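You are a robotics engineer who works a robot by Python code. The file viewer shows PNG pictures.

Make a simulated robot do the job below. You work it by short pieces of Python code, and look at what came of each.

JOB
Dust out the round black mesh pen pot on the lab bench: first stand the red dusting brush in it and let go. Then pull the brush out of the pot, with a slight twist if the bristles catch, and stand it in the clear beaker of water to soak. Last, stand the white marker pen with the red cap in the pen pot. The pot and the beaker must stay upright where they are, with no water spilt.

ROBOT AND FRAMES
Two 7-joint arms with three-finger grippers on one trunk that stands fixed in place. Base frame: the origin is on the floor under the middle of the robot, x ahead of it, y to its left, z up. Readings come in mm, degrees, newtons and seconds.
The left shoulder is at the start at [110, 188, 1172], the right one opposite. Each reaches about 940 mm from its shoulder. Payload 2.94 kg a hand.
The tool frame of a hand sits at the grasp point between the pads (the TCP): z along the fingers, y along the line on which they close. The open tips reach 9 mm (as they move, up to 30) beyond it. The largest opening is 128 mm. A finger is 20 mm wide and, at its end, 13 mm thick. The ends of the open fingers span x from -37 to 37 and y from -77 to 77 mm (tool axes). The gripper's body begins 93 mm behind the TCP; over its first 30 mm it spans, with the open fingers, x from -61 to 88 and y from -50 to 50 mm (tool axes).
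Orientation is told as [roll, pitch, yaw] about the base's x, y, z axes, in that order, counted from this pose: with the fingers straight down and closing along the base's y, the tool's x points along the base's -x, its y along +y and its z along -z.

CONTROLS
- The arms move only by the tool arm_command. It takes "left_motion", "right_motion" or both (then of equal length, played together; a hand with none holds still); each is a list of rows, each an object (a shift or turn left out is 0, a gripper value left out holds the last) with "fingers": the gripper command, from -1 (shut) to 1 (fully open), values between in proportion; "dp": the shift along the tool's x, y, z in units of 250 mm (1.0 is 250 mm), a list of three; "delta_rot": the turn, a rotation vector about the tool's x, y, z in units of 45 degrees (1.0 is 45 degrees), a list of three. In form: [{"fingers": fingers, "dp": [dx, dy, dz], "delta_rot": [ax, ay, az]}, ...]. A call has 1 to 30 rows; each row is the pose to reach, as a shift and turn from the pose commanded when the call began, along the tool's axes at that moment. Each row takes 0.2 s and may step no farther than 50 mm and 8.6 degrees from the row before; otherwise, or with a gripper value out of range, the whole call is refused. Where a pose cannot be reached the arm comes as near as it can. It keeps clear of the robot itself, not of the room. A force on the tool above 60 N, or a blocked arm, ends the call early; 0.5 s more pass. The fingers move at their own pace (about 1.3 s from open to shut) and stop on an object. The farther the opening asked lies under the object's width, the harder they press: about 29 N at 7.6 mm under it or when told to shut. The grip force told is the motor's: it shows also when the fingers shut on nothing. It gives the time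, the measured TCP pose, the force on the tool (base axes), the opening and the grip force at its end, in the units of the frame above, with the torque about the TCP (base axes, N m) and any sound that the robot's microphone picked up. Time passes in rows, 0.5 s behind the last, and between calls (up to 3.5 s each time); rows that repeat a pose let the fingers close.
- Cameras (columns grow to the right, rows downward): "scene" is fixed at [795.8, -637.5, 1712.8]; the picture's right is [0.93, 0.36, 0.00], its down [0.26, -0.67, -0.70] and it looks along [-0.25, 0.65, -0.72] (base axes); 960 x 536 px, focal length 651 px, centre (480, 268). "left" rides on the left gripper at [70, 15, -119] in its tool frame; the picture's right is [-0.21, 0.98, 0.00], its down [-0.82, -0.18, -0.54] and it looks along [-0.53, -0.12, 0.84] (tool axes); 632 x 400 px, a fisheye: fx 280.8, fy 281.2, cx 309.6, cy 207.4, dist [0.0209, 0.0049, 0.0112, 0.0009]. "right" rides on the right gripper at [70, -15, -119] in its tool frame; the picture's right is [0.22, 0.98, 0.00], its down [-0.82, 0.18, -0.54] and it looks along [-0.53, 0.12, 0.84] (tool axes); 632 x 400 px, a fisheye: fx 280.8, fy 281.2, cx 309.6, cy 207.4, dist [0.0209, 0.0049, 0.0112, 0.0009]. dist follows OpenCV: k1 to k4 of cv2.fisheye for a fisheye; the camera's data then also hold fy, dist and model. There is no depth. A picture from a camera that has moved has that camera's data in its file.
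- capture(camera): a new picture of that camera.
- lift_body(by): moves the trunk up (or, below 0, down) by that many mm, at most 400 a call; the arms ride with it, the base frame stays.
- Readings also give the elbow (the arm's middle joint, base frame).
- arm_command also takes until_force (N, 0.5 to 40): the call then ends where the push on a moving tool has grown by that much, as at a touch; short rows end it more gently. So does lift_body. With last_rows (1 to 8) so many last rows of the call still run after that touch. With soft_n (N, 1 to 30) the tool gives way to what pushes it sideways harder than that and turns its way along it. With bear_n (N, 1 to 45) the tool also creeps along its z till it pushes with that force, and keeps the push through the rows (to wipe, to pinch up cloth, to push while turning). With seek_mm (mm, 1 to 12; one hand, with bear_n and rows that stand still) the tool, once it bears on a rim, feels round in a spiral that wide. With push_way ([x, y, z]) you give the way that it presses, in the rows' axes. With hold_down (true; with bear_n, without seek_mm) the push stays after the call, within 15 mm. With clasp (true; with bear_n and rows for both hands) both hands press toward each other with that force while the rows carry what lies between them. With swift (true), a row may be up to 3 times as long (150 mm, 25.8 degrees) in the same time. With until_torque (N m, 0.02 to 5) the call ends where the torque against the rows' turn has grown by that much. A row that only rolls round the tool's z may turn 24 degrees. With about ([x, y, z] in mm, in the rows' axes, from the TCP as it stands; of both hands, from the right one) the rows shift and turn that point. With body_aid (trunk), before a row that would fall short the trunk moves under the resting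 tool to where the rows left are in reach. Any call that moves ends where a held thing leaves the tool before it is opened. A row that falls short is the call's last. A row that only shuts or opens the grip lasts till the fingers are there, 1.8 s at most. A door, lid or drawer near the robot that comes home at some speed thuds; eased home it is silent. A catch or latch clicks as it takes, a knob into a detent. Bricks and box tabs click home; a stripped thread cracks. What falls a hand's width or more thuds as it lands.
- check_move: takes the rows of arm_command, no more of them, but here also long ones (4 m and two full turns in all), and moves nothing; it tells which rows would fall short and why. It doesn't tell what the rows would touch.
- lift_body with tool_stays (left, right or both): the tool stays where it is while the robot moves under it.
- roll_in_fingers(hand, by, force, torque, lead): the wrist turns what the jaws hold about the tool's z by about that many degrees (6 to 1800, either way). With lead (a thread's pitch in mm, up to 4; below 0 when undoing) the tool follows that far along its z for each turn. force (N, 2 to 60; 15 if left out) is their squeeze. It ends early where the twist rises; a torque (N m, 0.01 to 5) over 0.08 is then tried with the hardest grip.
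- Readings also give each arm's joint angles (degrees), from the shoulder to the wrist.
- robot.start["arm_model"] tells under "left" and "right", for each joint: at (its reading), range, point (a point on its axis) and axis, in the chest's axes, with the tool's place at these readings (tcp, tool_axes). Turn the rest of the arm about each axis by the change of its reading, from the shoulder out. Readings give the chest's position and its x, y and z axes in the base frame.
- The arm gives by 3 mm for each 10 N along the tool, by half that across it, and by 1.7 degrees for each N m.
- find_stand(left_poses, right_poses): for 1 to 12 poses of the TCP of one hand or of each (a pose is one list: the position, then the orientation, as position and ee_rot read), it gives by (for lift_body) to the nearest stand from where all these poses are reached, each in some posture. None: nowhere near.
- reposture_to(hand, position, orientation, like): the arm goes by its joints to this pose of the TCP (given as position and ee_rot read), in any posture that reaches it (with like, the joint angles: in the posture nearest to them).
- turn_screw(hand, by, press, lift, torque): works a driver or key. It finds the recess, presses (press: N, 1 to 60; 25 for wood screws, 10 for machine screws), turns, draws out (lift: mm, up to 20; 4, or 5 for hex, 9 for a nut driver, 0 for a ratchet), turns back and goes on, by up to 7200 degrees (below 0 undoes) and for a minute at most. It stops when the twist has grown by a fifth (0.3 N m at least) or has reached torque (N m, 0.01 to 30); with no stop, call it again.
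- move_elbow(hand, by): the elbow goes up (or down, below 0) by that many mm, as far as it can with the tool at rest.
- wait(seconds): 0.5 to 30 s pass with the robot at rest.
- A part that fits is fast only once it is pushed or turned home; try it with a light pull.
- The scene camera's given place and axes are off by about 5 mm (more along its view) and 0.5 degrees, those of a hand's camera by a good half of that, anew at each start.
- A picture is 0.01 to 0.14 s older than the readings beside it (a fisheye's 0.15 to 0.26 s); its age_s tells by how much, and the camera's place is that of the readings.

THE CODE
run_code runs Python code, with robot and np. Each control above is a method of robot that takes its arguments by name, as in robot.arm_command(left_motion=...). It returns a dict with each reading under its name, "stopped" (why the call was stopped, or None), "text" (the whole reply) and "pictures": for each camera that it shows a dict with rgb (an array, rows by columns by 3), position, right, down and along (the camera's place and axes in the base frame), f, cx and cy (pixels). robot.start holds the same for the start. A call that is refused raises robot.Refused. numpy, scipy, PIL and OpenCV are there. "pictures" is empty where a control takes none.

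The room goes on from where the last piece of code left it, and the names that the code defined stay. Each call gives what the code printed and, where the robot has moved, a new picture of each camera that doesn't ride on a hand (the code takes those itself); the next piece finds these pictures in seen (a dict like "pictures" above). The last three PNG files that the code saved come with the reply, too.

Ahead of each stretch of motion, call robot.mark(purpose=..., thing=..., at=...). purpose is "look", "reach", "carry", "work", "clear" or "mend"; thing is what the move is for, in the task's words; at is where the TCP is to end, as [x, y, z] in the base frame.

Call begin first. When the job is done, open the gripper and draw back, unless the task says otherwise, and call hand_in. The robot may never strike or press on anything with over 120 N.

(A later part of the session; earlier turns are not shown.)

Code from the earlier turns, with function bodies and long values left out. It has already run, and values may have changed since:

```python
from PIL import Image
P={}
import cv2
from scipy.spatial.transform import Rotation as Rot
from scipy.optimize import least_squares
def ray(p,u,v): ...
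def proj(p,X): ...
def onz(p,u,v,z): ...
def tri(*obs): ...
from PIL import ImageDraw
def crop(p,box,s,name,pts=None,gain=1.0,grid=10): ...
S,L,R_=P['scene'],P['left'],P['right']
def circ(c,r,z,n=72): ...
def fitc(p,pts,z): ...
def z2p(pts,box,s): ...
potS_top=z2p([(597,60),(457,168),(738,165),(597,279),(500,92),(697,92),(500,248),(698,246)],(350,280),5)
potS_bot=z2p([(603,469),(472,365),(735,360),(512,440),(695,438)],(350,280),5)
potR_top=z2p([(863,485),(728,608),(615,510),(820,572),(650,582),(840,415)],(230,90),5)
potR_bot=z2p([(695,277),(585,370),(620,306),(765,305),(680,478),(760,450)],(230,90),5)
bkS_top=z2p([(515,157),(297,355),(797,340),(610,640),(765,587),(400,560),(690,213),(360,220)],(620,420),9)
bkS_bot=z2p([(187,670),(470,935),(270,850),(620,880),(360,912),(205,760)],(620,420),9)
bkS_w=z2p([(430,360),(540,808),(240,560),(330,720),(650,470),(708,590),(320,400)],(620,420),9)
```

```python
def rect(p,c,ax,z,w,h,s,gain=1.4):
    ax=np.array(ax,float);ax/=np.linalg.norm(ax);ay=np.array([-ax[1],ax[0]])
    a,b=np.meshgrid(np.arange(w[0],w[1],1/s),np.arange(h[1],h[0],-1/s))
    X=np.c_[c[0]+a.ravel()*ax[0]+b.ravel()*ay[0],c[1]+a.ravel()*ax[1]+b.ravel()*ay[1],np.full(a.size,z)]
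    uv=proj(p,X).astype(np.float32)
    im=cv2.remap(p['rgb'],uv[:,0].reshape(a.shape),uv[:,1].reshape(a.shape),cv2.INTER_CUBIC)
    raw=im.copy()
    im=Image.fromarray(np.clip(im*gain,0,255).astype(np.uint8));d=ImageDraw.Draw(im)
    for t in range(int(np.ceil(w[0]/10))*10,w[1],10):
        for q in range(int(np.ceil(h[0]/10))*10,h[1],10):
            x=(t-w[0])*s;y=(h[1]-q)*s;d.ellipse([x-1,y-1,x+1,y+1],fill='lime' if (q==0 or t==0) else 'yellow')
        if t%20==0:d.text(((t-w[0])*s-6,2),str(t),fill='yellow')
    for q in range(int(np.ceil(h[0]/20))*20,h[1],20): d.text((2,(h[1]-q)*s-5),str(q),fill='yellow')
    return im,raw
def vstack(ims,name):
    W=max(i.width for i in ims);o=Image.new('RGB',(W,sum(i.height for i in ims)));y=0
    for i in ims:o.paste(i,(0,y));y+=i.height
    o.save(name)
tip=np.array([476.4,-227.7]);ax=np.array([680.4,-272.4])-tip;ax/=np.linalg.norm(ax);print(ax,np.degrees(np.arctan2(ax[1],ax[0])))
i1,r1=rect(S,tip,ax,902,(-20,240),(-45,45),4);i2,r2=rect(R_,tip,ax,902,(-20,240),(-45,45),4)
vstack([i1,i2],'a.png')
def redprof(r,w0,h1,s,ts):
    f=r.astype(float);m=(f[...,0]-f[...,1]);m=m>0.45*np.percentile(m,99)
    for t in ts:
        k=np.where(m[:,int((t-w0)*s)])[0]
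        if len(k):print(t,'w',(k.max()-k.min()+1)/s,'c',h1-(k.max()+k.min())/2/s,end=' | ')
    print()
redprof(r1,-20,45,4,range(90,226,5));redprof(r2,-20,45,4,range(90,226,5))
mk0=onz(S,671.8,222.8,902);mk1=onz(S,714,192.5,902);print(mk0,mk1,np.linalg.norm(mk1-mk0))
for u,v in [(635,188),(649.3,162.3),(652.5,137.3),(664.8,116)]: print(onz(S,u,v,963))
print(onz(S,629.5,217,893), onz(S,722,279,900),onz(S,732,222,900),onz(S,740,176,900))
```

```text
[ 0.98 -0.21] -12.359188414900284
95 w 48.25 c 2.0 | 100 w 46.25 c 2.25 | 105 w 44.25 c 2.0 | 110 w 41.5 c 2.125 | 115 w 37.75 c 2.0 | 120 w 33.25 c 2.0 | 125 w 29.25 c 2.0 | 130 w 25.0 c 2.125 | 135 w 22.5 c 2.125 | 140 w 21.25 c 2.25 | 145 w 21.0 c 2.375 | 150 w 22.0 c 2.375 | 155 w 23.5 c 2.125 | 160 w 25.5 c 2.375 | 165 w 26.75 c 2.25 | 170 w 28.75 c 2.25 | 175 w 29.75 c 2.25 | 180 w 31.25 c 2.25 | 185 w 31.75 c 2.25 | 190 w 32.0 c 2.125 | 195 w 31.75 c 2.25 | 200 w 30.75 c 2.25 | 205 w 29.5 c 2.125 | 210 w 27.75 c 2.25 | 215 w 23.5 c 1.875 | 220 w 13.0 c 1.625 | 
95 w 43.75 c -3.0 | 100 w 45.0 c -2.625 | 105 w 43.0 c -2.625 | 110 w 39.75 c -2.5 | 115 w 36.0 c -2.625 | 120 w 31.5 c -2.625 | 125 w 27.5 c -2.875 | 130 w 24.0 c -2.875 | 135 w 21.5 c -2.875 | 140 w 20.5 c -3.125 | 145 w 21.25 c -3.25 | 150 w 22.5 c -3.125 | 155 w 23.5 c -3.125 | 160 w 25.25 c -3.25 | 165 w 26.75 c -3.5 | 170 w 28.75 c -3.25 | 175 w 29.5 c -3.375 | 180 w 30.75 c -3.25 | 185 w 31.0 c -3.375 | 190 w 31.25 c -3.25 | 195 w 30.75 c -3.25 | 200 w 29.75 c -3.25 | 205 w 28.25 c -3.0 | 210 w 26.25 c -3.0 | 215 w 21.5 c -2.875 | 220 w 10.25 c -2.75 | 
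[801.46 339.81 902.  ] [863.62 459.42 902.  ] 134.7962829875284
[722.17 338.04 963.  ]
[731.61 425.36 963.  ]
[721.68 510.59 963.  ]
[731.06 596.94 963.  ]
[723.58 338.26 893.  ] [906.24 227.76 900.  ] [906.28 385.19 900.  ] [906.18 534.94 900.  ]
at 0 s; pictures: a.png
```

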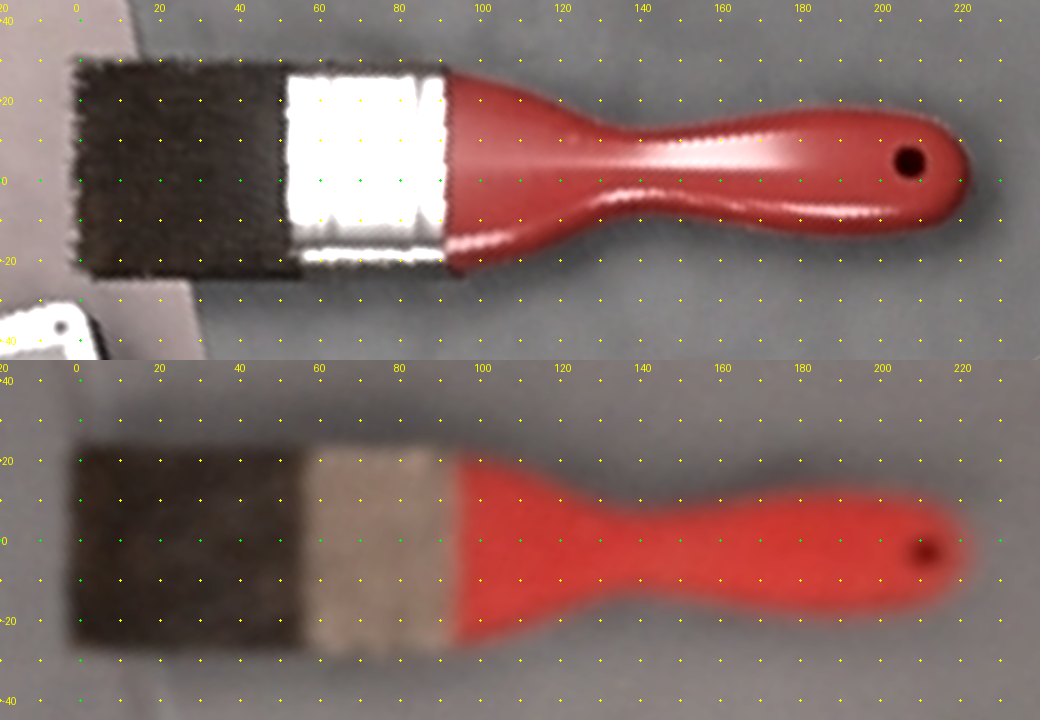

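```python
from scipy.spatial.transform import Slerp, RotationSpline
from scipy.interpolate import PchipInterpolator
R0=np.diag([-1.,1,-1])
def Rof(e): return Rot.from_euler('xyz',e,degrees=True).as_matrix()@R0
def eof(R): return Rot.from_matrix(R@R0.T).as_euler('xyz',degrees=True)
def Rz(a): return Rot.from_euler('z',a,degrees=True).as_matrix()
def Ry(a): return Rot.from_euler('y',a,degrees=True).as_matrix()
def Rx(a): return Rot.from_euler('x',a,degrees=True).as_matrix()
def H(yaw,up): return Rz(yaw)@Ry(-up)@R0   # up=0 fingers down; 90 fingers level along yaw, camera below
def g(mm): return float(np.clip(-1+2*mm/128,-1,1))
last=robot.start
cmd={h:[np.array(last[h+'_position']),Rof(last[h+'_ee_rot']),1.0] for h in('left','right')}
def meas(h,r=None):
    r=r or last; return np.array(r[h+'_position']),Rof(r[h+'_ee_rot'])
def row(h,p,R,f=None):
    p0,Rc,_=cmd[h];d={'dp':list(map(float,Rc.T@(np.array(p)-p0)/250)),'delta_rot':list(map(float,Rot.from_matrix(Rc.T@R).as_rotvec(degrees=True)/45))}
    if f is not None:d['fingers']=float(f)
    return d
def plan(h,wps,v=38,w=7.0,nmin=2):
    ps=[cmd[h][0]]+[np.array(x[0],float) for x in wps];Rs=[cmd[h][1]]+[x[1] for x in wps]
    dt=[max(np.linalg.norm(ps[i+1]-ps[i])/v,np.degrees(Rot.from_matrix(Rs[i].T@Rs[i+1]).magnitude())/w,1e-3) for i in range(len(wps))]
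    T=np.r_[0,np.cumsum(dt)];fp=PchipInterpolator(T,np.array(ps))
    Q=Rot.from_matrix(Rs).as_quat()
    for i in range(1,len(Q)):
        if Q[i]@Q[i-1]<0:Q[i]*=-1
    fq=PchipInterpolator(T,Q)
    n=max(nmin,int(np.ceil(T[-1]))+1)
    while True:
        k=np.arange(n)+.5;vel=np.minimum(1,np.minimum(k,n-k)/1.6);t=np.cumsum(vel)/vel.sum()*T[-1]
        pp=fp(t);RR=Rot.from_quat(fq(t)).as_matrix()
        a=np.r_[[ps[0]],pp];b=np.r_[[Rs[0]],RR]
        if np.linalg.norm(np.diff(a,axis=0),axis=1).max()<49 and max(np.degrees(Rot.from_matrix(b[i].T@b[i+1]).magnitude()) for i in range(n))<8.4:break
        n+=1
    return list(zip(pp,RR))
def show(r,h):
    print('t',r['time'],'stopped',r['stopped'],{k[len(h)+1:]:v for k,v in r.items() if k.startswith(h+'_')},[ (k,v) for k,v in r.items() if not k.startswith(('left_','right_')) and k not in('text','pictures','time','stopped','chest axes')])
def go(h,wps,f=None,v=38,w=7.0,nmin=2,**kw):
    global last
    pl=plan(h,wps,v,w,nmin);assert len(pl)<=30,len(pl)
    rows=[row(h,p,R,f) for p,R in pl]
    r=robot.arm_command(**{h+'_motion':rows},**kw);last=r
    if r['stopped']:cmd[h][0],cmd[h][1]=meas(h)
    else:cmd[h][0],cmd[h][1]=pl[-1]
    if f is not None:cmd[h][2]=f
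    show(r,h);return r
def grip(h,f,n=1):
    global last
    last=robot.arm_command(**{h+'_motion':[{'fingers':float(f)}]*n});cmd[h][2]=f;show(last,h);return last
def chk(h,wps): print(robot.check_move(**{h+'_motion':[row(h,p,R) for p,R in wps]})['text'])
def cap(c): return robot.capture(camera=c)['pictures'][c]
AM=robot.start['arm_model']
def fk(h,q,r=None):
    r=r or last;m=AM[h];Rr=np.eye(3);t=np.zeros(3);pts=[]
    for i in range(7):
        a=np.array(m['axis'][i]);p=np.array(m['point'][i]);pts.append(Rr@p+t)
        Ri=Rot.from_rotvec(a/np.linalg.norm(a)*np.radians(q[i]-m['at'][i])).as_matrix()
        t=t+Rr@(p-Ri@p);Rr=Rr@Ri
    C=np.array(r['chest axes']).T;c=np.array(r['chest position'])
    return C@(Rr@np.array(m['tcp'])+t)+c,C@Rr@np.array(m['tool_axes']).T,np.array(pts)@C.T+c
def ik(h,p,R,q0):
    rg=np.array(AM[h]['range']);q0=np.clip(q0,rg[:,0]+.01,rg[:,1]-.01)
    def f(q):
        a,b,_=fk(h,q);return np.r_[a-p,5*Rot.from_matrix(b.T@R).as_rotvec(degrees=True),0.05*(q-q0)]
    s=least_squares(f,q0,bounds=(rg[:,0],rg[:,1]));return s.x,np.linalg.norm(s.fun[:6])
def preview(h,wps):
    q=np.array(last[h+'_joint angles']);pl=plan(h,wps)
    for i,(p,R) in enumerate(pl):
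        q,e=ik(h,p,R,q)
        if i%4==0 or i==len(pl)-1:
            pts=fk(h,q)[2];print(i,p.round(),q.round(),round(e,1),'elb',pts[3].round(),'wr',pts[5].round())
print(fk('right',last['right_joint angles']))
G=tip+187*ax;print(G)
wp=[([*G,990],H(-12.4,0)),([*G,925],H(-12.4,0)),([*G,1000],H(-12.4,0)),([620,-200,1170],H(15,55)),([541,-86,1210],H(45,90)),([541,-86,1083],H(45,90)),([541,-86,1210],H(45,90)),([863,-200,1200],H(15,90)),([863,-200,1083],H(15,90))]
chk('right',wp);preview('right',wp)
```

```text
(array([ 439.66, -212.15, 1257.21]), array([[-1.,  0.,  0.],
       [ 0.,  1.,  0.],
       [-0.,  0., -1.]]), array([[  78.83, -126.6 , 1149.88],
       [ 108.13, -187.8 , 1176.83],
       [ 155.83, -276.61, 1218.84],
       [ 284.93, -465.63, 1334.96],
       [ 347.04, -397.09, 1397.9 ],
       [ 439.65, -212.24, 1495.29],
       [ 439.66, -212.21, 1440.29]]))
[ 659.07 -267.73]
right hand would fall short: row 5, 6, 7, 8 (row 5: joint 4, 5 at its end (1 is at the shoulder); short by 30.0 mm and 10.0 degrees; another posture of the arm reaches the last pose; with body_aid the robot looks for a place from which the rows are in reach)
0 [ 453. -213. 1251.] [ 148.   87.  -72.  107.  -54.  114. -117.] 0.0 elb [ 289. -464. 1333.] wr [ 453. -213. 1489.]
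4 [ 575. -245. 1165.] [ 137.   82.  -79.   94.  -69.  105. -127.] 0.0 elb [ 328. -452. 1302.] wr [ 575. -246. 1403.]
8 [ 646. -264. 1060.] [ 127.   77.  -83.   86.  -75.   94. -132.] 0.0 elb [ 360. -439. 1265.] wr [ 646. -264. 1298.]
12 [ 659. -268.  930.] [ 116.   75.  -87.   86.  -80.   81. -131.] 0.0 elb [ 373. -439. 1218.] wr [ 659. -268. 1169.]
16 [ 658. -266. 1030.] [ 124.   77.  -84.   86.  -78.   90. -132.] 0.0 elb [ 362. -440. 1254.] wr [ 651. -266. 1268.]
20 [ 646. -244. 1109.] [ 129.   88.  -79.  106.  -88.   80. -129.] 0.0 elb [ 306. -479. 1277.] wr [ 550. -251. 1327.]
24 [ 625. -208. 1163.] [ 128.  100.  -75.  127. -106.   59. -126.] 0.0 elb [ 239. -515. 1274.] wr [ 445. -250. 1312.]
28 [ 584. -147. 1193.] [ 122.  108.  -76.  140. -130.   34. -113.] 0.0 elb [ 190. -532. 1267.] wr [ 386. -257. 1266.]
32 [ 542.  -87. 1210.] [  51.   99.   -8.  142. -164.   20.  -93.] 0.0 elb [ 200. -544. 1199.] wr [ 373. -255. 1211.]
36 [ 541.  -86. 1086.] [  36.   75.   -9.  141. -164.   20. -123.] 0.0 elb [ 188. -532. 1033.] wr [ 373. -254. 1086.]
40 [ 541.  -86. 1209.] [  48.   91.   -2.  142. -147.   23. -114.] 0.0 elb [ 211. -544. 1149.] wr [ 373. -254. 1209.]
44 [ 637. -120. 1209.] [  63.   85.  -16.  130. -147.   27. -120.] 0.0 elb [ 254. -527. 1129.] wr [ 445. -260. 1209.]
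48 [ 811. -181. 1205.] [  80.   70.  -29.  102. -152.   32. -130.] 0.0 elb [ 342. -467. 1095.] wr [ 587. -262. 1205.]
52 [ 863. -200. 1175.] [  82.   64.  -30.   92. -158.   30. -131.] 0.0 elb [ 365. -439. 1072.] wr [ 633. -262. 1175.]
55 [ 863. -200. 1083.] [  69.   53.  -20.   90. -164.   26. -140.] 0.0 elb [ 347. -412.  986.] wr [ 633. -262. 1083.]
at 0 s; pictures: scene
```

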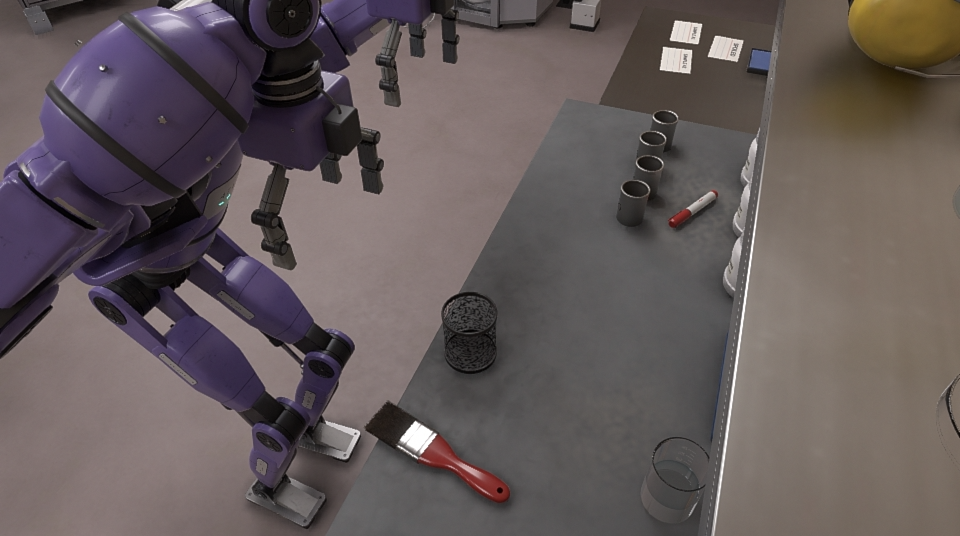

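```python
POT=np.array([558.,-69]);BK=np.array([886.,-194])
def at(c,yaw,z,off=24): return ([c[0]-off*np.cos(np.radians(yaw)),c[1]-off*np.sin(np.radians(yaw)),z],H(yaw,90))
for yp,yb in [(60,30),(70,40),(80,45),(90,60)]:
    wp=[([*G,990],H(-12.4,0)),([*G,925],H(-12.4,0)),([*G,1000],H(-12.4,0)),([620,-200,1160],H(yp*.5,50)),at(POT,yp,1210),at(POT,yp,1083),at(POT,yp,1083,90),at(POT,yp,1210),at(BK,yb,1200),at(BK,yb,1083),at(BK,yb,1083,120)]
    print(yp,yb);chk('right',wp)
    if yp in(70,80):preview('right',wp)
```

```text
60 30
right hand would fall short: row 5, 6 (row 5: the arm would meet the robot's body; short by 71.0 mm and 25.0 degrees; another posture of the arm reaches the last pose; with body_aid the robot looks for a place from which the rows are in reach)
70 40
right hand would fall short: row 5, 6, 7, 8, 9, 10, 11 (row 5: joint 7 at its end (1 is at the shoulder); short by 117.0 mm and 45.0 degrees; another posture of the arm reaches the last pose; with body_aid the robot looks for a place from which the rows are in reach)
0 [ 453. -213. 1251.] [ 148.   87.  -72.  107.  -54.  114. -117.] 0.0 elb [ 289. -464. 1333.] wr [ 453. -213. 1489.]
4 [ 576. -246. 1164.] [ 137.   82.  -79.   94.  -69.  105. -127.] 0.0 elb [ 328. -452. 1302.] wr [ 576. -246. 1402.]
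8 [ 647. -265. 1057.] [ 127.   77.  -83.   86.  -75.   94. -132.] 0.0 elb [ 360. -439. 1264.] wr [ 647. -265. 1295.]
12 [ 659. -268.  928.] [ 116.   75.  -87.   86.  -80.   80. -131.] 0.0 elb [ 373. -439. 1217.] wr [ 659. -268. 1166.]
16 [ 658. -266. 1030.] [ 124.   77.  -84.   86.  -77.   90. -133.] 0.0 elb [ 362. -440. 1254.] wr [ 651. -267. 1268.]
20 [ 647. -246. 1097.] [ 127.   87.  -79.  102.  -82.   80. -141.] 0.0 elb [ 311. -477. 1271.] wr [ 571. -268. 1322.]
24 [ 629. -214. 1145.] [ 124.  100.  -74.  117.  -83.   56. -158.] 0.0 elb [ 239. -516. 1269.] wr [ 489. -295. 1320.]
28 [ 602. -171. 1179.] [  61.   87.    0.  121.  -85.   54. -172.] 0.8 elb [ 242. -533. 1144.] wr [ 454. -317. 1294.]
32 [ 560. -107. 1205.] [  55.   72.    7.  131.  -90.   41. -172.] 50.5 elb [ 258. -510. 1049.] wr [ 421. -283. 1239.]
36 [ 550.  -92. 1160.] [  71.  100.  -42.  124. -156.  -24. -111.] 0.0 elb [ 219. -538. 1206.] wr [ 468. -315. 1160.]
40 [ 528. -152. 1083.] [  53.  105.  -41.  122. -145.  -38. -131.] 0.0 elb [ 188. -544. 1219.] wr [ 446. -375. 1083.]
44 [ 545.  -94. 1205.] [  74.  103.  -39.  124. -159.  -25. -101.] 0.0 elb [ 209. -537. 1225.] wr [ 464. -318. 1205.]
48 [ 646. -123. 1209.] [  96.   96.  -61.  110. -164.  -23.  -97.] 0.0 elb [ 255. -522. 1220.] wr [ 535. -333. 1209.]
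52 [ 814. -188. 1205.] [ 110.   83.  -76.   84. -164.  -20.  -98.] 0.0 elb [ 332. -477. 1215.] wr [ 647. -358. 1205.]
56 [ 868. -209. 1168.] [ 106.   76.  -75.   73. -162.  -19. -102.] 0.0 elb [ 361. -455. 1188.] wr [ 685. -362. 1168.]
60 [ 838. -234. 1083.] [  89.   77.  -62.   77. -157.  -21. -115.] 0.0 elb [ 335. -479. 1134.] wr [ 656. -387. 1083.]
62 [ 794. -271. 1083.] [  81.   85.  -57.   85. -153.  -22. -119.] 0.0 elb [ 291. -509. 1144.] wr [ 612. -424. 1083.]
80 45
right hand would fall short: row 4, 5, 6, 7, 8, 9, 10, 11 (row 4: joint 7 at its end (1 is at the shoulder); short by 8.0 mm and 3.0 degrees; another posture of the arm reaches the last pose; with body_aid the robot looks for a place from which the rows are in reach)
0 [ 453. -213. 1251.] [ 148.   87.  -72.  107.  -54.  114. -117.] 0.0 elb [ 289. -464. 1333.] wr [ 453. -213. 1489.]
4 [ 576. -246. 1164.] [ 137.   82.  -79.   94.  -69.  105. -127.] 0.0 elb [ 328. -452. 1302.] wr [ 576. -246. 1402.]
8 [ 647. -265. 1057.] [ 127.   77.  -83.   86.  -75.   94. -132.] 0.0 elb [ 360. -439. 1264.] wr [ 647. -265. 1295.]
12 [ 659. -268.  928.] [ 116.   75.  -87.   86.  -80.   80. -131.] 0.0 elb [ 373. -439. 1216.] wr [ 659. -268. 1166.]
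16 [ 658. -266. 1029.] [ 124.   77.  -84.   86.  -77.   90. -133.] 0.0 elb [ 362. -440. 1254.] wr [ 652. -267. 1267.]
20 [ 648. -248. 1095.] [ 127.   87.  -79.  100.  -81.   80. -143.] 0.0 elb [ 313. -476. 1270.] wr [ 576. -271. 1321.]
24 [ 631. -218. 1141.] [ 124.   99.  -74.  114.  -80.   57. -163.] 0.0 elb [ 243. -515. 1268.] wr [ 499. -302. 1321.]
28 [ 608. -181. 1174.] [  66.   75.    4.  119.  -90.   72. -172.] 15.7 elb [ 286. -506. 1091.] wr [ 464. -316. 1305.]
32 [ 571. -120. 1200.] [  66.   50.   17.  127.  -90.   76. -172.] 73.8 elb [ 332. -420.  977.] wr [ 436. -299. 1275.]
36 [ 554.  -93. 1203.] [  75.   24.   31.  127.  -90.   98. -172.] 100.9 elb [ 385. -272.  932.] wr [ 436. -306. 1263.]
40 [ 550. -112. 1083.] [  77.   95.  -59.  113. -162.  -42. -115.] 0.0 elb [ 244. -531. 1181.] wr [ 509. -346. 1083.]
44 [ 547. -113. 1170.] [  84.  100.  -56.  115. -163.  -42. -103.] 0.0 elb [ 228. -533. 1217.] wr [ 506. -347. 1170.]
48 [ 604. -109. 1210.] [ 104.   97.  -70.  109. -164.  -38.  -97.] 0.0 elb [ 258. -518. 1230.] wr [ 543. -339. 1210.]
52 [ 774. -174. 1206.] [ 112.   85.  -79.   84. -164.  -32.  -97.] 0.0 elb [ 323. -483. 1222.] wr [ 641. -371. 1207.]
56 [ 869. -211. 1199.] [ 114.   75.  -82.   66. -164.  -29.  -97.] 0.0 elb [ 370. -444. 1212.] wr [ 701. -379. 1199.]
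60 [ 864. -216. 1083.] [  98.   72.  -73.   66. -158.  -30. -112.] 0.0 elb [ 370. -448. 1144.] wr [ 696. -384. 1083.]
63 [ 801. -279. 1083.] [  90.   84.  -70.   77. -153.  -33. -116.] 0.0 elb [ 308. -499. 1160.] wr [ 633. -447. 1083.]
90 60
right hand would fall short: row 4, 5, 6, 7, 8, 9, 10, 11 (row 4: joint 7 at its end (1 is at the shoulder); short by 25.0 mm and 10.0 degrees; another posture of the arm reaches the last pose; with body_aid the robot looks for a place from which the rows are in reach)
at 0 s; pictures: scene
```

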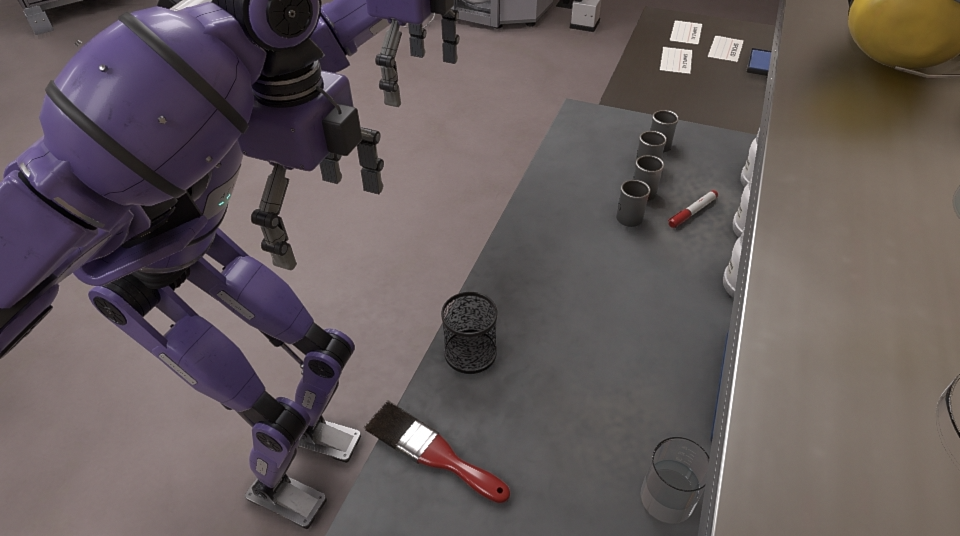

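```python
def H2(yaw,up): return H(yaw,up)@Rz(180)   # camera on top when level
def mkrows(h,pl,f=None):
    rows=[];prev=np.zeros(3)
    for i,(p,R) in enumerate(pl):
        d=row(h,p,R,f[i] if isinstance(f,(list,np.ndarray)) else f);v=np.array(d['delta_rot']);n=np.linalg.norm(v)
        if n>1e-6:
            alt=v-8*v/n
            if np.linalg.norm(alt-prev)<np.linalg.norm(v-prev):v=alt
        d['delta_rot']=list(map(float,v));prev=v;rows.append(d)
    return rows
def chk(h,wps): print(robot.check_move(**{h+'_motion':mkrows(h,wps)})['text'])
def go(h,wps,f=None,v=38,w=7.0,nmin=2,**kw):
    global last
    pl=plan(h,wps,v,w,nmin);assert len(pl)<=30,len(pl)
    r=robot.arm_command(**{h+'_motion':mkrows(h,pl,f)},**kw);last=r
    if r['stopped']:cmd[h][0],cmd[h][1]=meas(h)
    else:cmd[h][0],cmd[h][1]=pl[-1]
    if f is not None:cmd[h][2]=f
    show(r,h);return r
def at(c,yaw,z,off=24): return ([c[0]-off*np.cos(np.radians(yaw)),c[1]-off*np.sin(np.radians(yaw)),z],H2(yaw,90))
for yp,yb in [(60,35),(70,45),(80,50),(90,60)]:
    wp=[([560,-240,1140],H(-96,0)),([*G,990],H2(-12.4,0)),([*G,925],H2(-12.4,0)),([*G,1000],H2(-12.4,0)),([620,-200,1160],H2(yp*.5,50)),at(POT,yp,1210),at(POT,yp,1083),at(POT,yp,1083,90),at(POT,yp,1210),at(BK,yb,1200),at(BK,yb,1083),at(BK,yb,1083,120)]
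    print(yp,yb);chk('right',wp)
    if yp in(80,):preview('right',wp)
```

```text
60 35
right hand would fall short: row 7, 11, 12 (row 7: the arm would meet the robot's body; short by 14.0 mm and 0.0 degrees; another posture of the arm reaches the last pose; with body_aid the robot looks for a place from which the rows are in reach)
70 45
right hand would fall short: row 10, 11, 12 (row 10: the arm would meet the robot's body; short by 12.0 mm and 1.0 degrees; another posture of the arm reaches the last pose; with body_aid the robot looks for a place from which the rows are in reach)
80 50
right hand would fall short: row 10, 11, 12 (row 10: the arm would meet the robot's body; short by 45.0 mm and 4.0 degrees; another posture of the arm reaches the last pose; with body_aid the robot looks for a place from which the rows are in reach)
0 [ 443. -211. 1254.] [ 149.   87.  -72.  108.  -53.  115. -115.] 0.0 elb [ 287. -465. 1335.] wr [ 443. -211. 1493.]
4 [ 474. -218. 1229.] [148.  87. -77. 107. -57. 111. -92.] 0.0 elb [ 290. -465. 1330.] wr [ 474. -218. 1467.]
8 [ 505. -226. 1201.] [146.  87. -81. 105. -61. 107. -71.] 0.0 elb [ 295. -465. 1325.] wr [ 505. -226. 1439.]
12 [ 533. -233. 1171.] [144.  86. -85. 103. -64. 103. -52.] 0.0 elb [ 303. -462. 1319.] wr [ 533. -233. 1409.]
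16 [ 561. -240. 1139.] [142.  85. -89. 100. -67.  99. -37.] 0.0 elb [ 313. -459. 1311.] wr [ 561. -240. 1377.]
20 [ 591. -249. 1110.] [140.  83. -92.  96. -69.  95. -17.] 0.0 elb [ 325. -452. 1306.] wr [ 591. -249. 1348.]
24 [ 623. -258. 1082.] [138.  80. -96.  90. -70.  92.  11.] 0.0 elb [ 341. -441. 1300.] wr [ 623. -258. 1320.]
28 [ 649. -265. 1046.] [136.  77. -99.  86. -70.  87.  36.] 0.0 elb [ 355. -432. 1291.] wr [ 649. -265. 1284.]
32 [ 659. -268.  991.] [ 131.   76. -101.   85.  -72.   81.   46.] 0.0 elb [ 366. -429. 1273.] wr [ 659. -268. 1229.]
36 [ 659. -268.  988.] [ 131.   76. -101.   85.  -72.   81.   46.] 0.0 elb [ 366. -429. 1272.] wr [ 659. -268. 1227.]
40 [ 654. -259. 1066.] [138.  81. -98.  92. -74.  81.  42.] 0.0 elb [ 335. -448. 1297.] wr [ 619. -266. 1301.]
44 [ 640. -234. 1120.] [139.  94. -93. 109. -79.  66.  28.] 0.0 elb [ 270. -494. 1293.] wr [ 532. -284. 1326.]
48 [ 622. -203. 1157.] [137. 103. -90. 117. -74.  46.   6.] 0.0 elb [ 218. -522. 1278.] wr [ 482. -315. 1314.]
52 [ 592. -154. 1187.] [131. 107. -90. 119. -36.  29. -39.] 0.1 elb [ 197. -530. 1268.] wr [ 475. -340. 1279.]
56 [ 559. -100. 1207.] [118. 102. -85. 116.  17.  37. -98.] 0.0 elb [ 231. -524. 1254.] wr [ 506. -332. 1219.]
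60 [ 554.  -93. 1134.] [ 107.   97.  -87.  116.   26.   41. -117.] 0.0 elb [ 254. -520. 1231.] wr [ 513. -327. 1134.]
64 [ 542. -157. 1084.] [ 100.  101.  -89.  112.   26.   52. -123.] 0.0 elb [ 229. -531. 1226.] wr [ 501. -391. 1084.]
68 [ 553.  -93. 1209.] [ 114.  100.  -83.  116.   21.   40. -102.] 0.0 elb [ 239. -522. 1249.] wr [ 512. -327. 1209.]
72 [ 656. -129. 1209.] [ 115.   93.  -84.  100.   20.   39. -100.] 0.0 elb [ 279. -506. 1241.] wr [ 579. -354. 1209.]
76 [ 822. -193. 1205.] [116.  79. -86.  70.  18.  38. -97.] 0.0 elb [ 355. -456. 1224.] wr [ 685. -388. 1205.]
80 [ 871. -212. 1162.] [ 112.   72.  -85.   59.   20.   39. -101.] 0.0 elb [ 384. -431. 1196.] wr [ 718. -395. 1162.]
84 [ 845. -243. 1083.] [ 101.   74.  -80.   62.   25.   42. -111.] 0.0 elb [ 364. -454. 1158.] wr [ 692. -425. 1083.]
86 [ 809. -286. 1083.] [  97.   81.  -79.   67.   26.   44. -112.] 0.0 elb [ 329. -484. 1167.] wr [ 656. -468. 1083.]
90 60
right hand would fall short: row 7, 8, 10, 11, 12 (row 7: the arm would meet the robot's body; short by 22.0 mm and 0.0 degrees; another posture of the arm reaches the last pose; with body_aid the robot looks for a place from which the rows are in reach)
at 0 s; pictures: scene
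```

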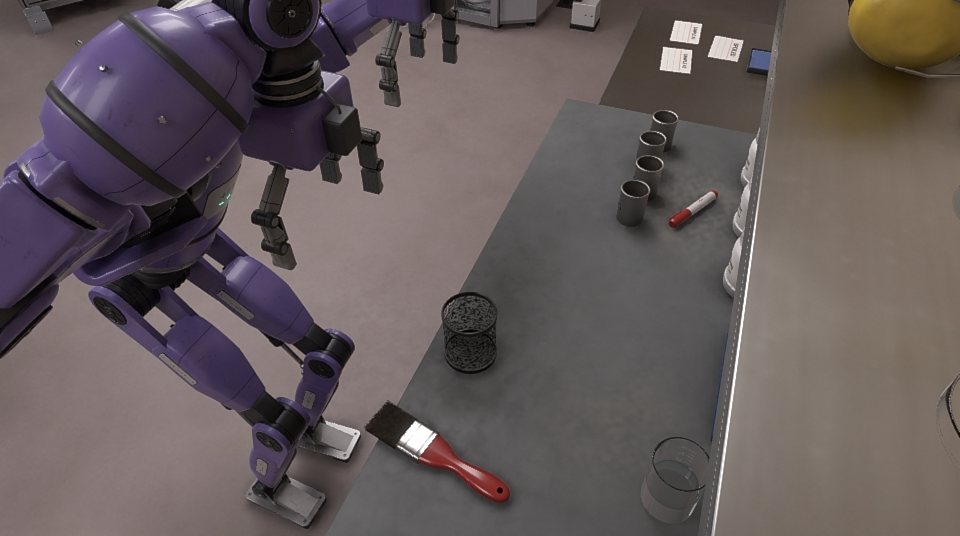

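```python
for yp in (65,70,75,80):
  for yb in (5,15,25,35):
    wp=[([560,-240,1140],H(-96,0)),([*G,990],H2(-12.4,0)),([*G,925],H2(-12.4,0)),([*G,1000],H2(-12.4,0)),([620,-200,1160],H2(yp*.5,50)),at(POT,yp,1210),at(POT,yp,1083),at(POT,yp,1083,90),at(POT,yp,1210),at(BK,yb,1200),at(BK,yb,1083),at(BK,yb,1083,120)]
    print(yp,yb,robot.check_move(right_motion=mkrows('right',wp))['text'][:130])
print(robot.check_move(right_motion=mkrows('right',wp)))
```

```text
65 5 right hand would fall short: row 10, 11, 12 (row 10: joint 1, 7 at its end (1 is at the shoulder); short by 233.0 mm and 52.0 degr
65 15 right hand would fall short: row 10, 11, 12 (row 10: joint 1, 3, 7 at its end (1 is at the shoulder); short by 187.0 mm and 34.0 d
65 25 right hand would fall short: row 11, 12 (row 11: the arm would meet the robot's body; short by 39.0 mm and 1.0 degrees; another po
65 35 right hand would fall short: row 11, 12 (row 11: the arm would meet the robot's body; short by 79.0 mm and 0.0 degrees; another po
70 5 right hand would fall short: row 10, 11, 12 (row 10: joint 1, 3, 7 at its end (1 is at the shoulder); short by 198.0 mm and 46.0 d
70 15 right hand would fall short: row 10, 11, 12 (row 10: joint 3, 7 at its end (1 is at the shoulder); short by 144.0 mm and 29.0 degr
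70 25 right hand would fall short: row 11, 12 (row 11: the arm would meet the robot's body; short by 39.0 mm and 1.0 degrees; another po
70 35 right hand would fall short: row 11, 12 (row 11: the arm would meet the robot's body; short by 79.0 mm and 0.0 degrees; another po
75 5 right hand would fall short: row 10, 11, 12 (row 10: joint 1, 3, 7 at its end (1 is at the shoulder); short by 174.0 mm and 45.0 d
75 15 right hand would fall short: row 10, 11, 12 (row 10: joint 3, 7 at its end (1 is at the shoulder); short by 122.0 mm and 27.0 degr
75 25 right hand would fall short: row 11, 12 (row 11: the arm would meet the robot's body; short by 39.0 mm and 1.0 degrees; another po
75 35 right hand would fall short: row 11, 12 (row 11: the arm would meet the robot's body; short by 80.0 mm and 0.0 degrees; another po
80 5 right hand would fall short: row 10, 11, 12 (row 10: joint 3, 7 at its end (1 is at the shoulder); short by 158.0 mm and 44.0 degr
80 15 right hand would fall short: row 10, 11, 12 (row 10: joint 3, 7 at its end (1 is at the shoulder); short by 105.0 mm and 25.0 degr
80 25 right hand would fall short: row 11, 12 (row 11: the arm would meet the robot's body; short by 35.0 mm and 0.0 degrees; another po
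80 35 right hand would fall short: row 11, 12 (row 11: the arm would meet the robot's body; short by 109.0 mm and 0.0 degrees; another p
{'stopped': None, 'text': "right hand would fall short: row 11, 12 (row 11: the arm would meet the robot's body; short by 109.0 mm and 0.0 degrees; another posture of the arm reaches the last pose; with body_aid the robot looks for a place from which the rows are in reach)", 'right hand would fall short': "row 11, 12 (row 11: the arm would meet the robot's body; short by 109.0 mm and 0.0 degrees; another posture of the arm reaches the last pose; with body_aid the robot looks for a place from which the rows are in reach)", 'pictures': {}}
at 0 s; pictures: scene
```

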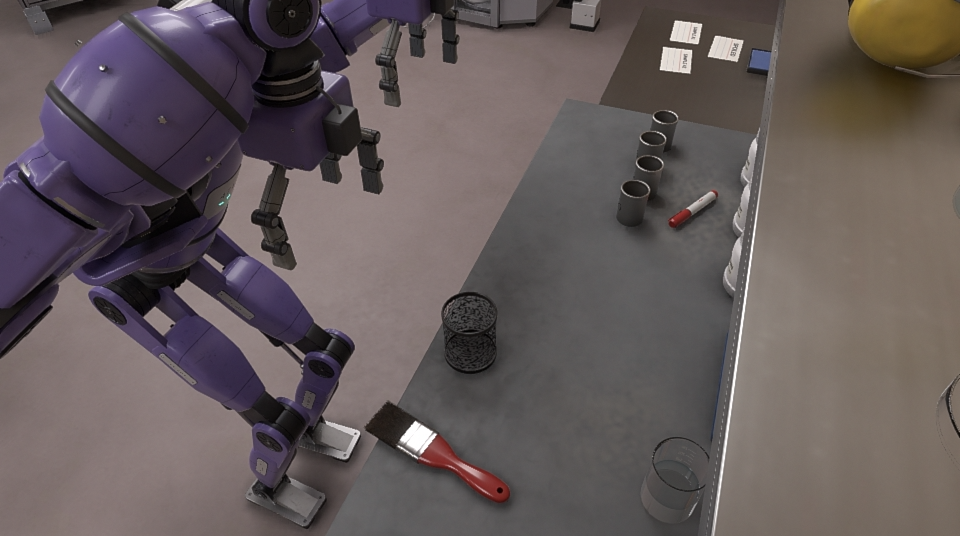

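```python
def pl6(w): return [*map(float,w[0]),*map(float,eof(w[1]))]
ps=[([*G,925],H2(-12.4,0)),at(POT,75,1210),at(POT,75,1083),at(BK,35,1200),at(BK,35,1083)]
print(robot.find_stand(right_poses=[pl6(w) for w in ps])['text'])
def c2(wp,h='right'): return robot.check_move(**{h+'_motion':mkrows(h,wp)})['text'][:150]
pre=[([560,-240,1140],H(-96,0)),([*G,990],H2(-12.4,0)),([*G,925],H2(-12.4,0)),([*G,1000],H2(-12.4,0))]
for yb in (0,15,30,45,60):
    print('direct',yb,c2(pre+[at(BK,yb,1200),at(BK,yb,1083),at(BK,yb,1083,120)]))
for dz in (-100,-50,50,100):
  for yb in (25,40):
    yp=75
    wp=pre+[([620,-200,1160+dz],H2(yp*.5,50)),at(POT,yp,1210+dz),at(POT,yp,1083+dz),at(POT,yp,1083+dz,90),at(POT,yp,1210+dz),at(BK,yb,1200+dz),at(BK,yb,1083+dz),at(BK,yb,1083+dz,120)]
    print(dz,yb,c2(wp))
print('camera below')
preb=[([*G,990],H(-12.4,0)),([*G,925],H(-12.4,0)),([*G,1000],H(-12.4,0))]
def atb(*a): w=at(*a);return (w[0],w[1]@Rz(180))
for yp in (55,60,65,70,80):
  for mid in (([680,-220,1180],H(20,70)),([680,-220,1200],H(30,90)),([680,-220,1200],H(40,100)),([680,-220,1200],H(20,110))):
    yb=30
    wp=preb+[mid,atb(POT,yp,1210),atb(POT,yp,1083),atb(POT,yp,1083,90),atb(POT,yp,1210),atb(BK,yb,1200),atb(BK,yb,1083),atb(BK,yb,1083,120)]
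    print(yp,eof(mid[1]).round(),c2(wp))
```

```text
code9:4: UserWarning: Gimbal lock detected. Setting third angle to zero since it is not possible to uniquely determine all angles.
  print(robot.find_stand(right_poses=[pl6(w) for w in ps])['text'])
by: -100.0
direct 0 right hand would fall short: row 5, 6, 7 (row 5: joint 5 at its end (1 is at the shoulder); short by 23.0 mm and 10.0 degrees; another posture of the 
direct 15 right hand would fall short: row 5 (row 5: the arm would meet the robot's body; short by 59.0 mm and 28.0 degrees; another posture of the arm reaches 
direct 30 right hand would fall short: row 5 (row 5: the arm would meet the robot's body; short by 77.0 mm and 36.0 degrees; another posture of the arm reaches 
direct 45 right hand would fall short: row 5, 6, 7 (row 5: the arm would meet the robot's body; short by 131.0 mm and 62.0 degrees; another posture of the arm r
direct 60 right hand would fall short: row 5, 6, 7 (row 5: the arm would meet the robot's body; short by 156.0 mm and 75.0 degrees; another posture of the arm r
-100 25 right hand would fall short: row 6, 7, 8, 9, 10, 11, 12 (row 6: the arm would meet the robot's body; short by 76.0 mm and 37.0 degrees; another postur
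-100 40 right hand would fall short: row 6, 7, 8, 9, 10, 11, 12 (row 6: the arm would meet the robot's body; short by 76.0 mm and 37.0 degrees; another postur
-50 25 right hand would fall short: row 6, 7, 8, 11, 12 (row 6: the arm would meet the robot's body; short by 18.0 mm and 7.0 degrees; another posture of the
-50 40 right hand would fall short: row 6, 7, 8, 10, 11, 12 (row 6: the arm would meet the robot's body; short by 18.0 mm and 7.0 degrees; another posture of
50 25 right hand would fall short: row 10, 12 (row 10: the arm would meet the robot's body; short by 118.0 mm and 20.0 degrees; another posture of the arm r
50 40 right hand would fall short: row 11, 12 (row 11: the arm would meet the robot's body; short by 106.0 mm and 0.0 degrees; another posture of the arm re
100 25 right hand would fall short: row 10 (row 10: the arm would meet the robot's body; short by 91.0 mm and 15.0 degrees; another posture of the arm reache
100 40 right hand would fall short: row 11 (row 11: the arm would meet the robot's body; short by 107.0 mm and 0.0 degrees; another posture of the arm reache
camera below
55 [  0. -70.  20.] right hand would fall short: row 5, 6, 7, 8, 9 (row 5: joint 5 at its end (1 is at the shoulder); short by 65.0 mm and 13.0 degrees; another posture o
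solution.py:74: UserWarning: Gimbal lock detected. Setting third angle to zero since it is not possible to uniquely determine all angles.
55 [ 30. -90.   0.] right hand would fall short: row 4 (row 4: the arm would meet the robot's body; short by 28.0 mm and 13.0 degrees; another posture of the arm reaches 
55 [-180.  -80. -140.] right hand would fall short: row 4 (row 4: joint 5 at its end (1 is at the shoulder); short by 45.0 mm and 24.0 degrees; another posture of the arm re
55 [ 180.  -70. -160.] right hand would fall short: row 4 (row 4: joint 5 at its end (1 is at the shoulder); short by 62.0 mm and 34.0 degrees; another posture of the arm re
60 [  0. -70.  20.] right hand would fall short: row 11 (row 11: the arm would meet the robot's body; short by 57.0 mm and 0.0 degrees; another posture of the arm reaches
60 [ 30. -90.   0.] right hand would fall short: row 4 (row 4: the arm would meet the robot's body; short by 28.0 mm and 13.0 degrees; another posture of the arm reaches 
60 [-180.  -80. -140.] right hand would fall short: row 4 (row 4: joint 5 at its end (1 is at the shoulder); short by 45.0 mm and 24.0 degrees; another posture of the arm re
60 [ 180.  -70. -160.] right hand would fall short: row 4 (row 4: joint 5 at its end (1 is at the shoulder); short by 62.0 mm and 34.0 degrees; another posture of the arm re
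65 [  0. -70.  20.] right hand would fall short: row 5, 6, 7, 8, 9 (row 5: joint 7 at its end (1 is at the shoulder); short by 86.0 mm and 24.0 degrees; another posture o
65 [ 30. -90.   0.] right hand would fall short: row 4 (row 4: the arm would meet the robot's body; short by 28.0 mm and 13.0 degrees; another posture of the arm reaches 
65 [-180.  -80. -140.] right hand would fall short: row 4 (row 4: joint 5 at its end (1 is at the shoulder); short by 45.0 mm and 24.0 degrees; another posture of the arm re
65 [ 180.  -70. -160.] right hand would fall short: row 4 (row 4: joint 5 at its end (1 is at the shoulder); short by 62.0 mm and 34.0 degrees; another posture of the arm re
70 [  0. -70.  20.] right hand would fall short: row 5, 6, 7, 8, 9 (row 5: joint 7 at its end (1 is at the shoulder); short by 104.0 mm and 31.0 degrees; another posture 
70 [ 30. -90.   0.] right hand would fall short: row 4 (row 4: the arm would meet the robot's body; short by 28.0 mm and 13.0 degrees; another posture of the arm reaches 
70 [-180.  -80. -140.] right hand would fall short: row 4 (row 4: joint 5 at its end (1 is at the shoulder); short by 45.0 mm and 24.0 degrees; another posture of the arm re
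70 [ 180.  -70. -160.] right hand would fall short: row 4 (row 4: joint 5 at its end (1 is at the shoulder); short by 62.0 mm and 34.0 degrees; another posture of the arm re
80 [  0. -70.  20.] right hand would fall short: row 5, 6, 7, 8, 9 (row 5: joint 7 at its end (1 is at the shoulder); short by 120.0 mm and 45.0 degrees; another posture 
80 [ 30. -90.   0.] right hand would fall short: row 4 (row 4: the arm would meet the robot's body; short by 28.0 mm and 13.0 degrees; another posture of the arm reaches 
80 [-180.  -80. -140.] right hand would fall short: row 4 (row 4: joint 5 at its end (1 is at the shoulder); short by 45.0 mm and 24.0 degrees; another posture of the arm re
80 [ 180.  -70. -160.] right hand would fall short: row 4 (row 4: joint 5 at its end (1 is at the shoulder); short by 62.0 mm and 34.0 degrees; another posture of the arm re
at 0 s; pictures: scene
```

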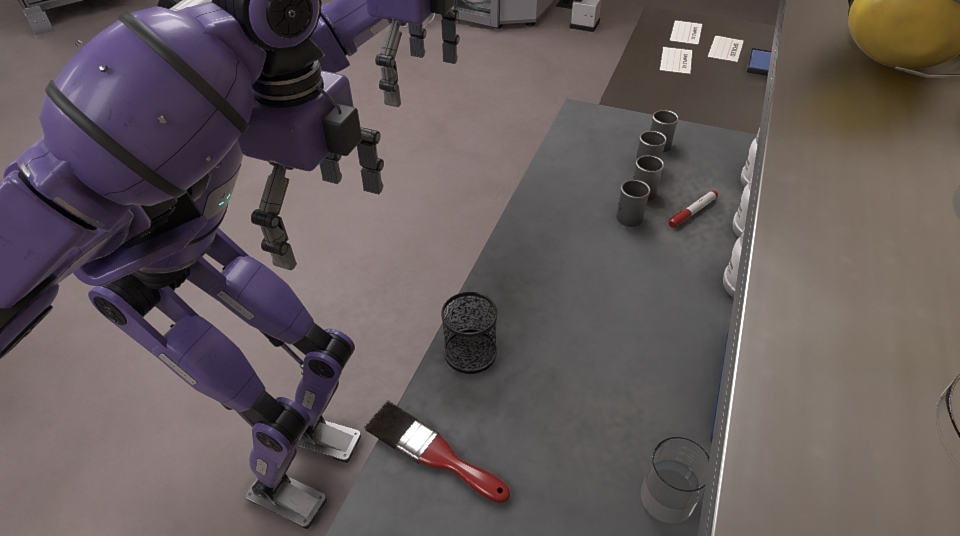

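```python
import warnings,time;warnings.filterwarnings('ignore')
t0=time.time()
def fs(ws,h='right'): return robot.find_stand(**{h+'_poses':[pl6(w) for w in ws]}).get('by')
print(np.abs(Rof(eof(H2(35,90)))-H2(35,90)).max())
for nm,fn in(('top',at),('below',atb)):
    print(nm,'grasp',fs([([*G,925],H2(-12.4,0) if nm=='top' else H(-12.4,0))]))
    for z in(1083,1205):
        print(nm,'pot',z,[(y,fs([fn(POT,y,z)])) for y in(30,45,60,75,90,105)])
        print(nm,'bk',z,[(y,fs([fn(BK,y,z)])) for y in(-15,0,15,30,45,60,75)])
print(time.time()-t0)
```

```text
5.904291167329143e-16
top grasp 0.0
top pot 1083 [(30, 100.0), (45, 0.0), (60, 0.0), (75, 0.0), (90, 0.0), (105, 0.0)]
top bk 1083 [(-15, 0.0), (0, 0.0), (15, 0.0), (30, -100.0), (45, -200.0), (60, -200.0), (75, None)]
top pot 1205 [(30, -100.0), (45, 0.0), (60, 0.0), (75, 0.0), (90, 0.0), (105, 0.0)]
top bk 1205 [(-15, 0.0), (0, 0.0), (15, 0.0), (30, 0.0), (45, 0.0), (60, None), (75, None)]
below grasp 0.0
below pot 1083 [(30, 100.0), (45, 0.0), (60, 0.0), (75, 0.0), (90, 0.0), (105, 0.0)]
below bk 1083 [(-15, 0.0), (0, 0.0), (15, 0.0), (30, -100.0), (45, -200.0), (60, -200.0), (75, None)]
below pot 1205 [(30, -100.0), (45, 0.0), (60, 0.0), (75, 0.0), (90, 0.0), (105, 0.0)]
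below bk 1205 [(-15, 0.0), (0, 0.0), (15, 0.0), (30, 0.0), (45, 0.0), (60, None), (75, None)]
5.868458271026611
at 0 s; pictures: scene
```

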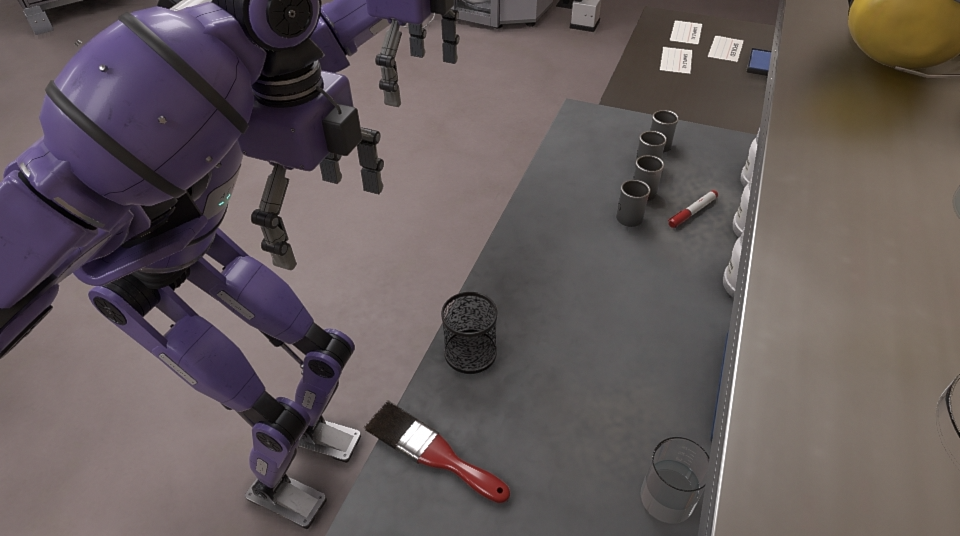

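```python
sh=np.array([110,-188,1172.]);t0=time.time()
for d in (480,560,620,670):
    print('d',d,'az',list(range(-75,30,15)))
    for el in (30,15,0,-15,-30,-45):
        o=[]
        for az in range(-75,30,15):
            Rr=H(az,90+el);o.append(fs([(sh+Rr[:,2]*(d+238),Rr)]))
        print(el,o)
print(time.time()-t0)
```

```text
d 480 az [-75, -60, -45, -30, -15, 0, 15]
30 [0.0, 0.0, 0.0, 0.0, 0.0, 0.0, 0.0]
15 [0.0, 0.0, 0.0, 0.0, 0.0, 0.0, 0.0]
0 [0.0, 0.0, 0.0, 0.0, 0.0, 0.0, 0.0]
-15 [0.0, 0.0, 0.0, 0.0, 0.0, 0.0, 0.0]
-30 [0.0, 0.0, 0.0, 0.0, 0.0, 0.0, 0.0]
-45 [0.0, 0.0, 0.0, 0.0, 0.0, 0.0, 0.0]
d 560 az [-75, -60, -45, -30, -15, 0, 15]
30 [0.0, 0.0, 0.0, 0.0, 0.0, 0.0, 0.0]
15 [0.0, 0.0, 0.0, 0.0, 0.0, 0.0, 0.0]
0 [0.0, 0.0, 0.0, 0.0, 0.0, 0.0, 0.0]
-15 [0.0, 0.0, 0.0, 0.0, 0.0, 0.0, 0.0]
-30 [0.0, 0.0, 0.0, 0.0, 0.0, 0.0, 0.0]
-45 [0.0, 0.0, 0.0, 0.0, 0.0, 0.0, 0.0]
d 620 az [-75, -60, -45, -30, -15, 0, 15]
30 [100.0, 100.0, 100.0, 100.0, 100.0, 100.0, 100.0]
15 [100.0, 0.0, 0.0, 0.0, 0.0, 0.0, 0.0]
0 [0.0, 0.0, -100.0, -100.0, -100.0, -100.0, -100.0]
-15 [-200.0, -200.0, -200.0, -200.0, -200.0, -200.0, -200.0]
-30 [-200.0, -200.0, -200.0, -100.0, -100.0, -100.0, -100.0]
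-45 [-100.0, -100.0, -100.0, -100.0, -100.0, -100.0, -100.0]
d 670 az [-75, -60, -45, -30, -15, 0, 15]
30 [100.0, 100.0, 100.0, 100.0, 100.0, 100.0, 100.0]
15 [100.0, 100.0, None, None, None, None, None]
0 [None, None, -100.0, -100.0, -100.0, -100.0, -100.0]
-15 [-200.0, -200.0, -300.0, -300.0, -300.0, -300.0, -300.0]
-30 [-300.0, -300.0, -200.0, -200.0, -200.0, -200.0, -200.0]
-45 [-200.0, -200.0, -200.0, -200.0, -200.0, -200.0, -200.0]
18.786840677261353
at 0 s; pictures: scene
```

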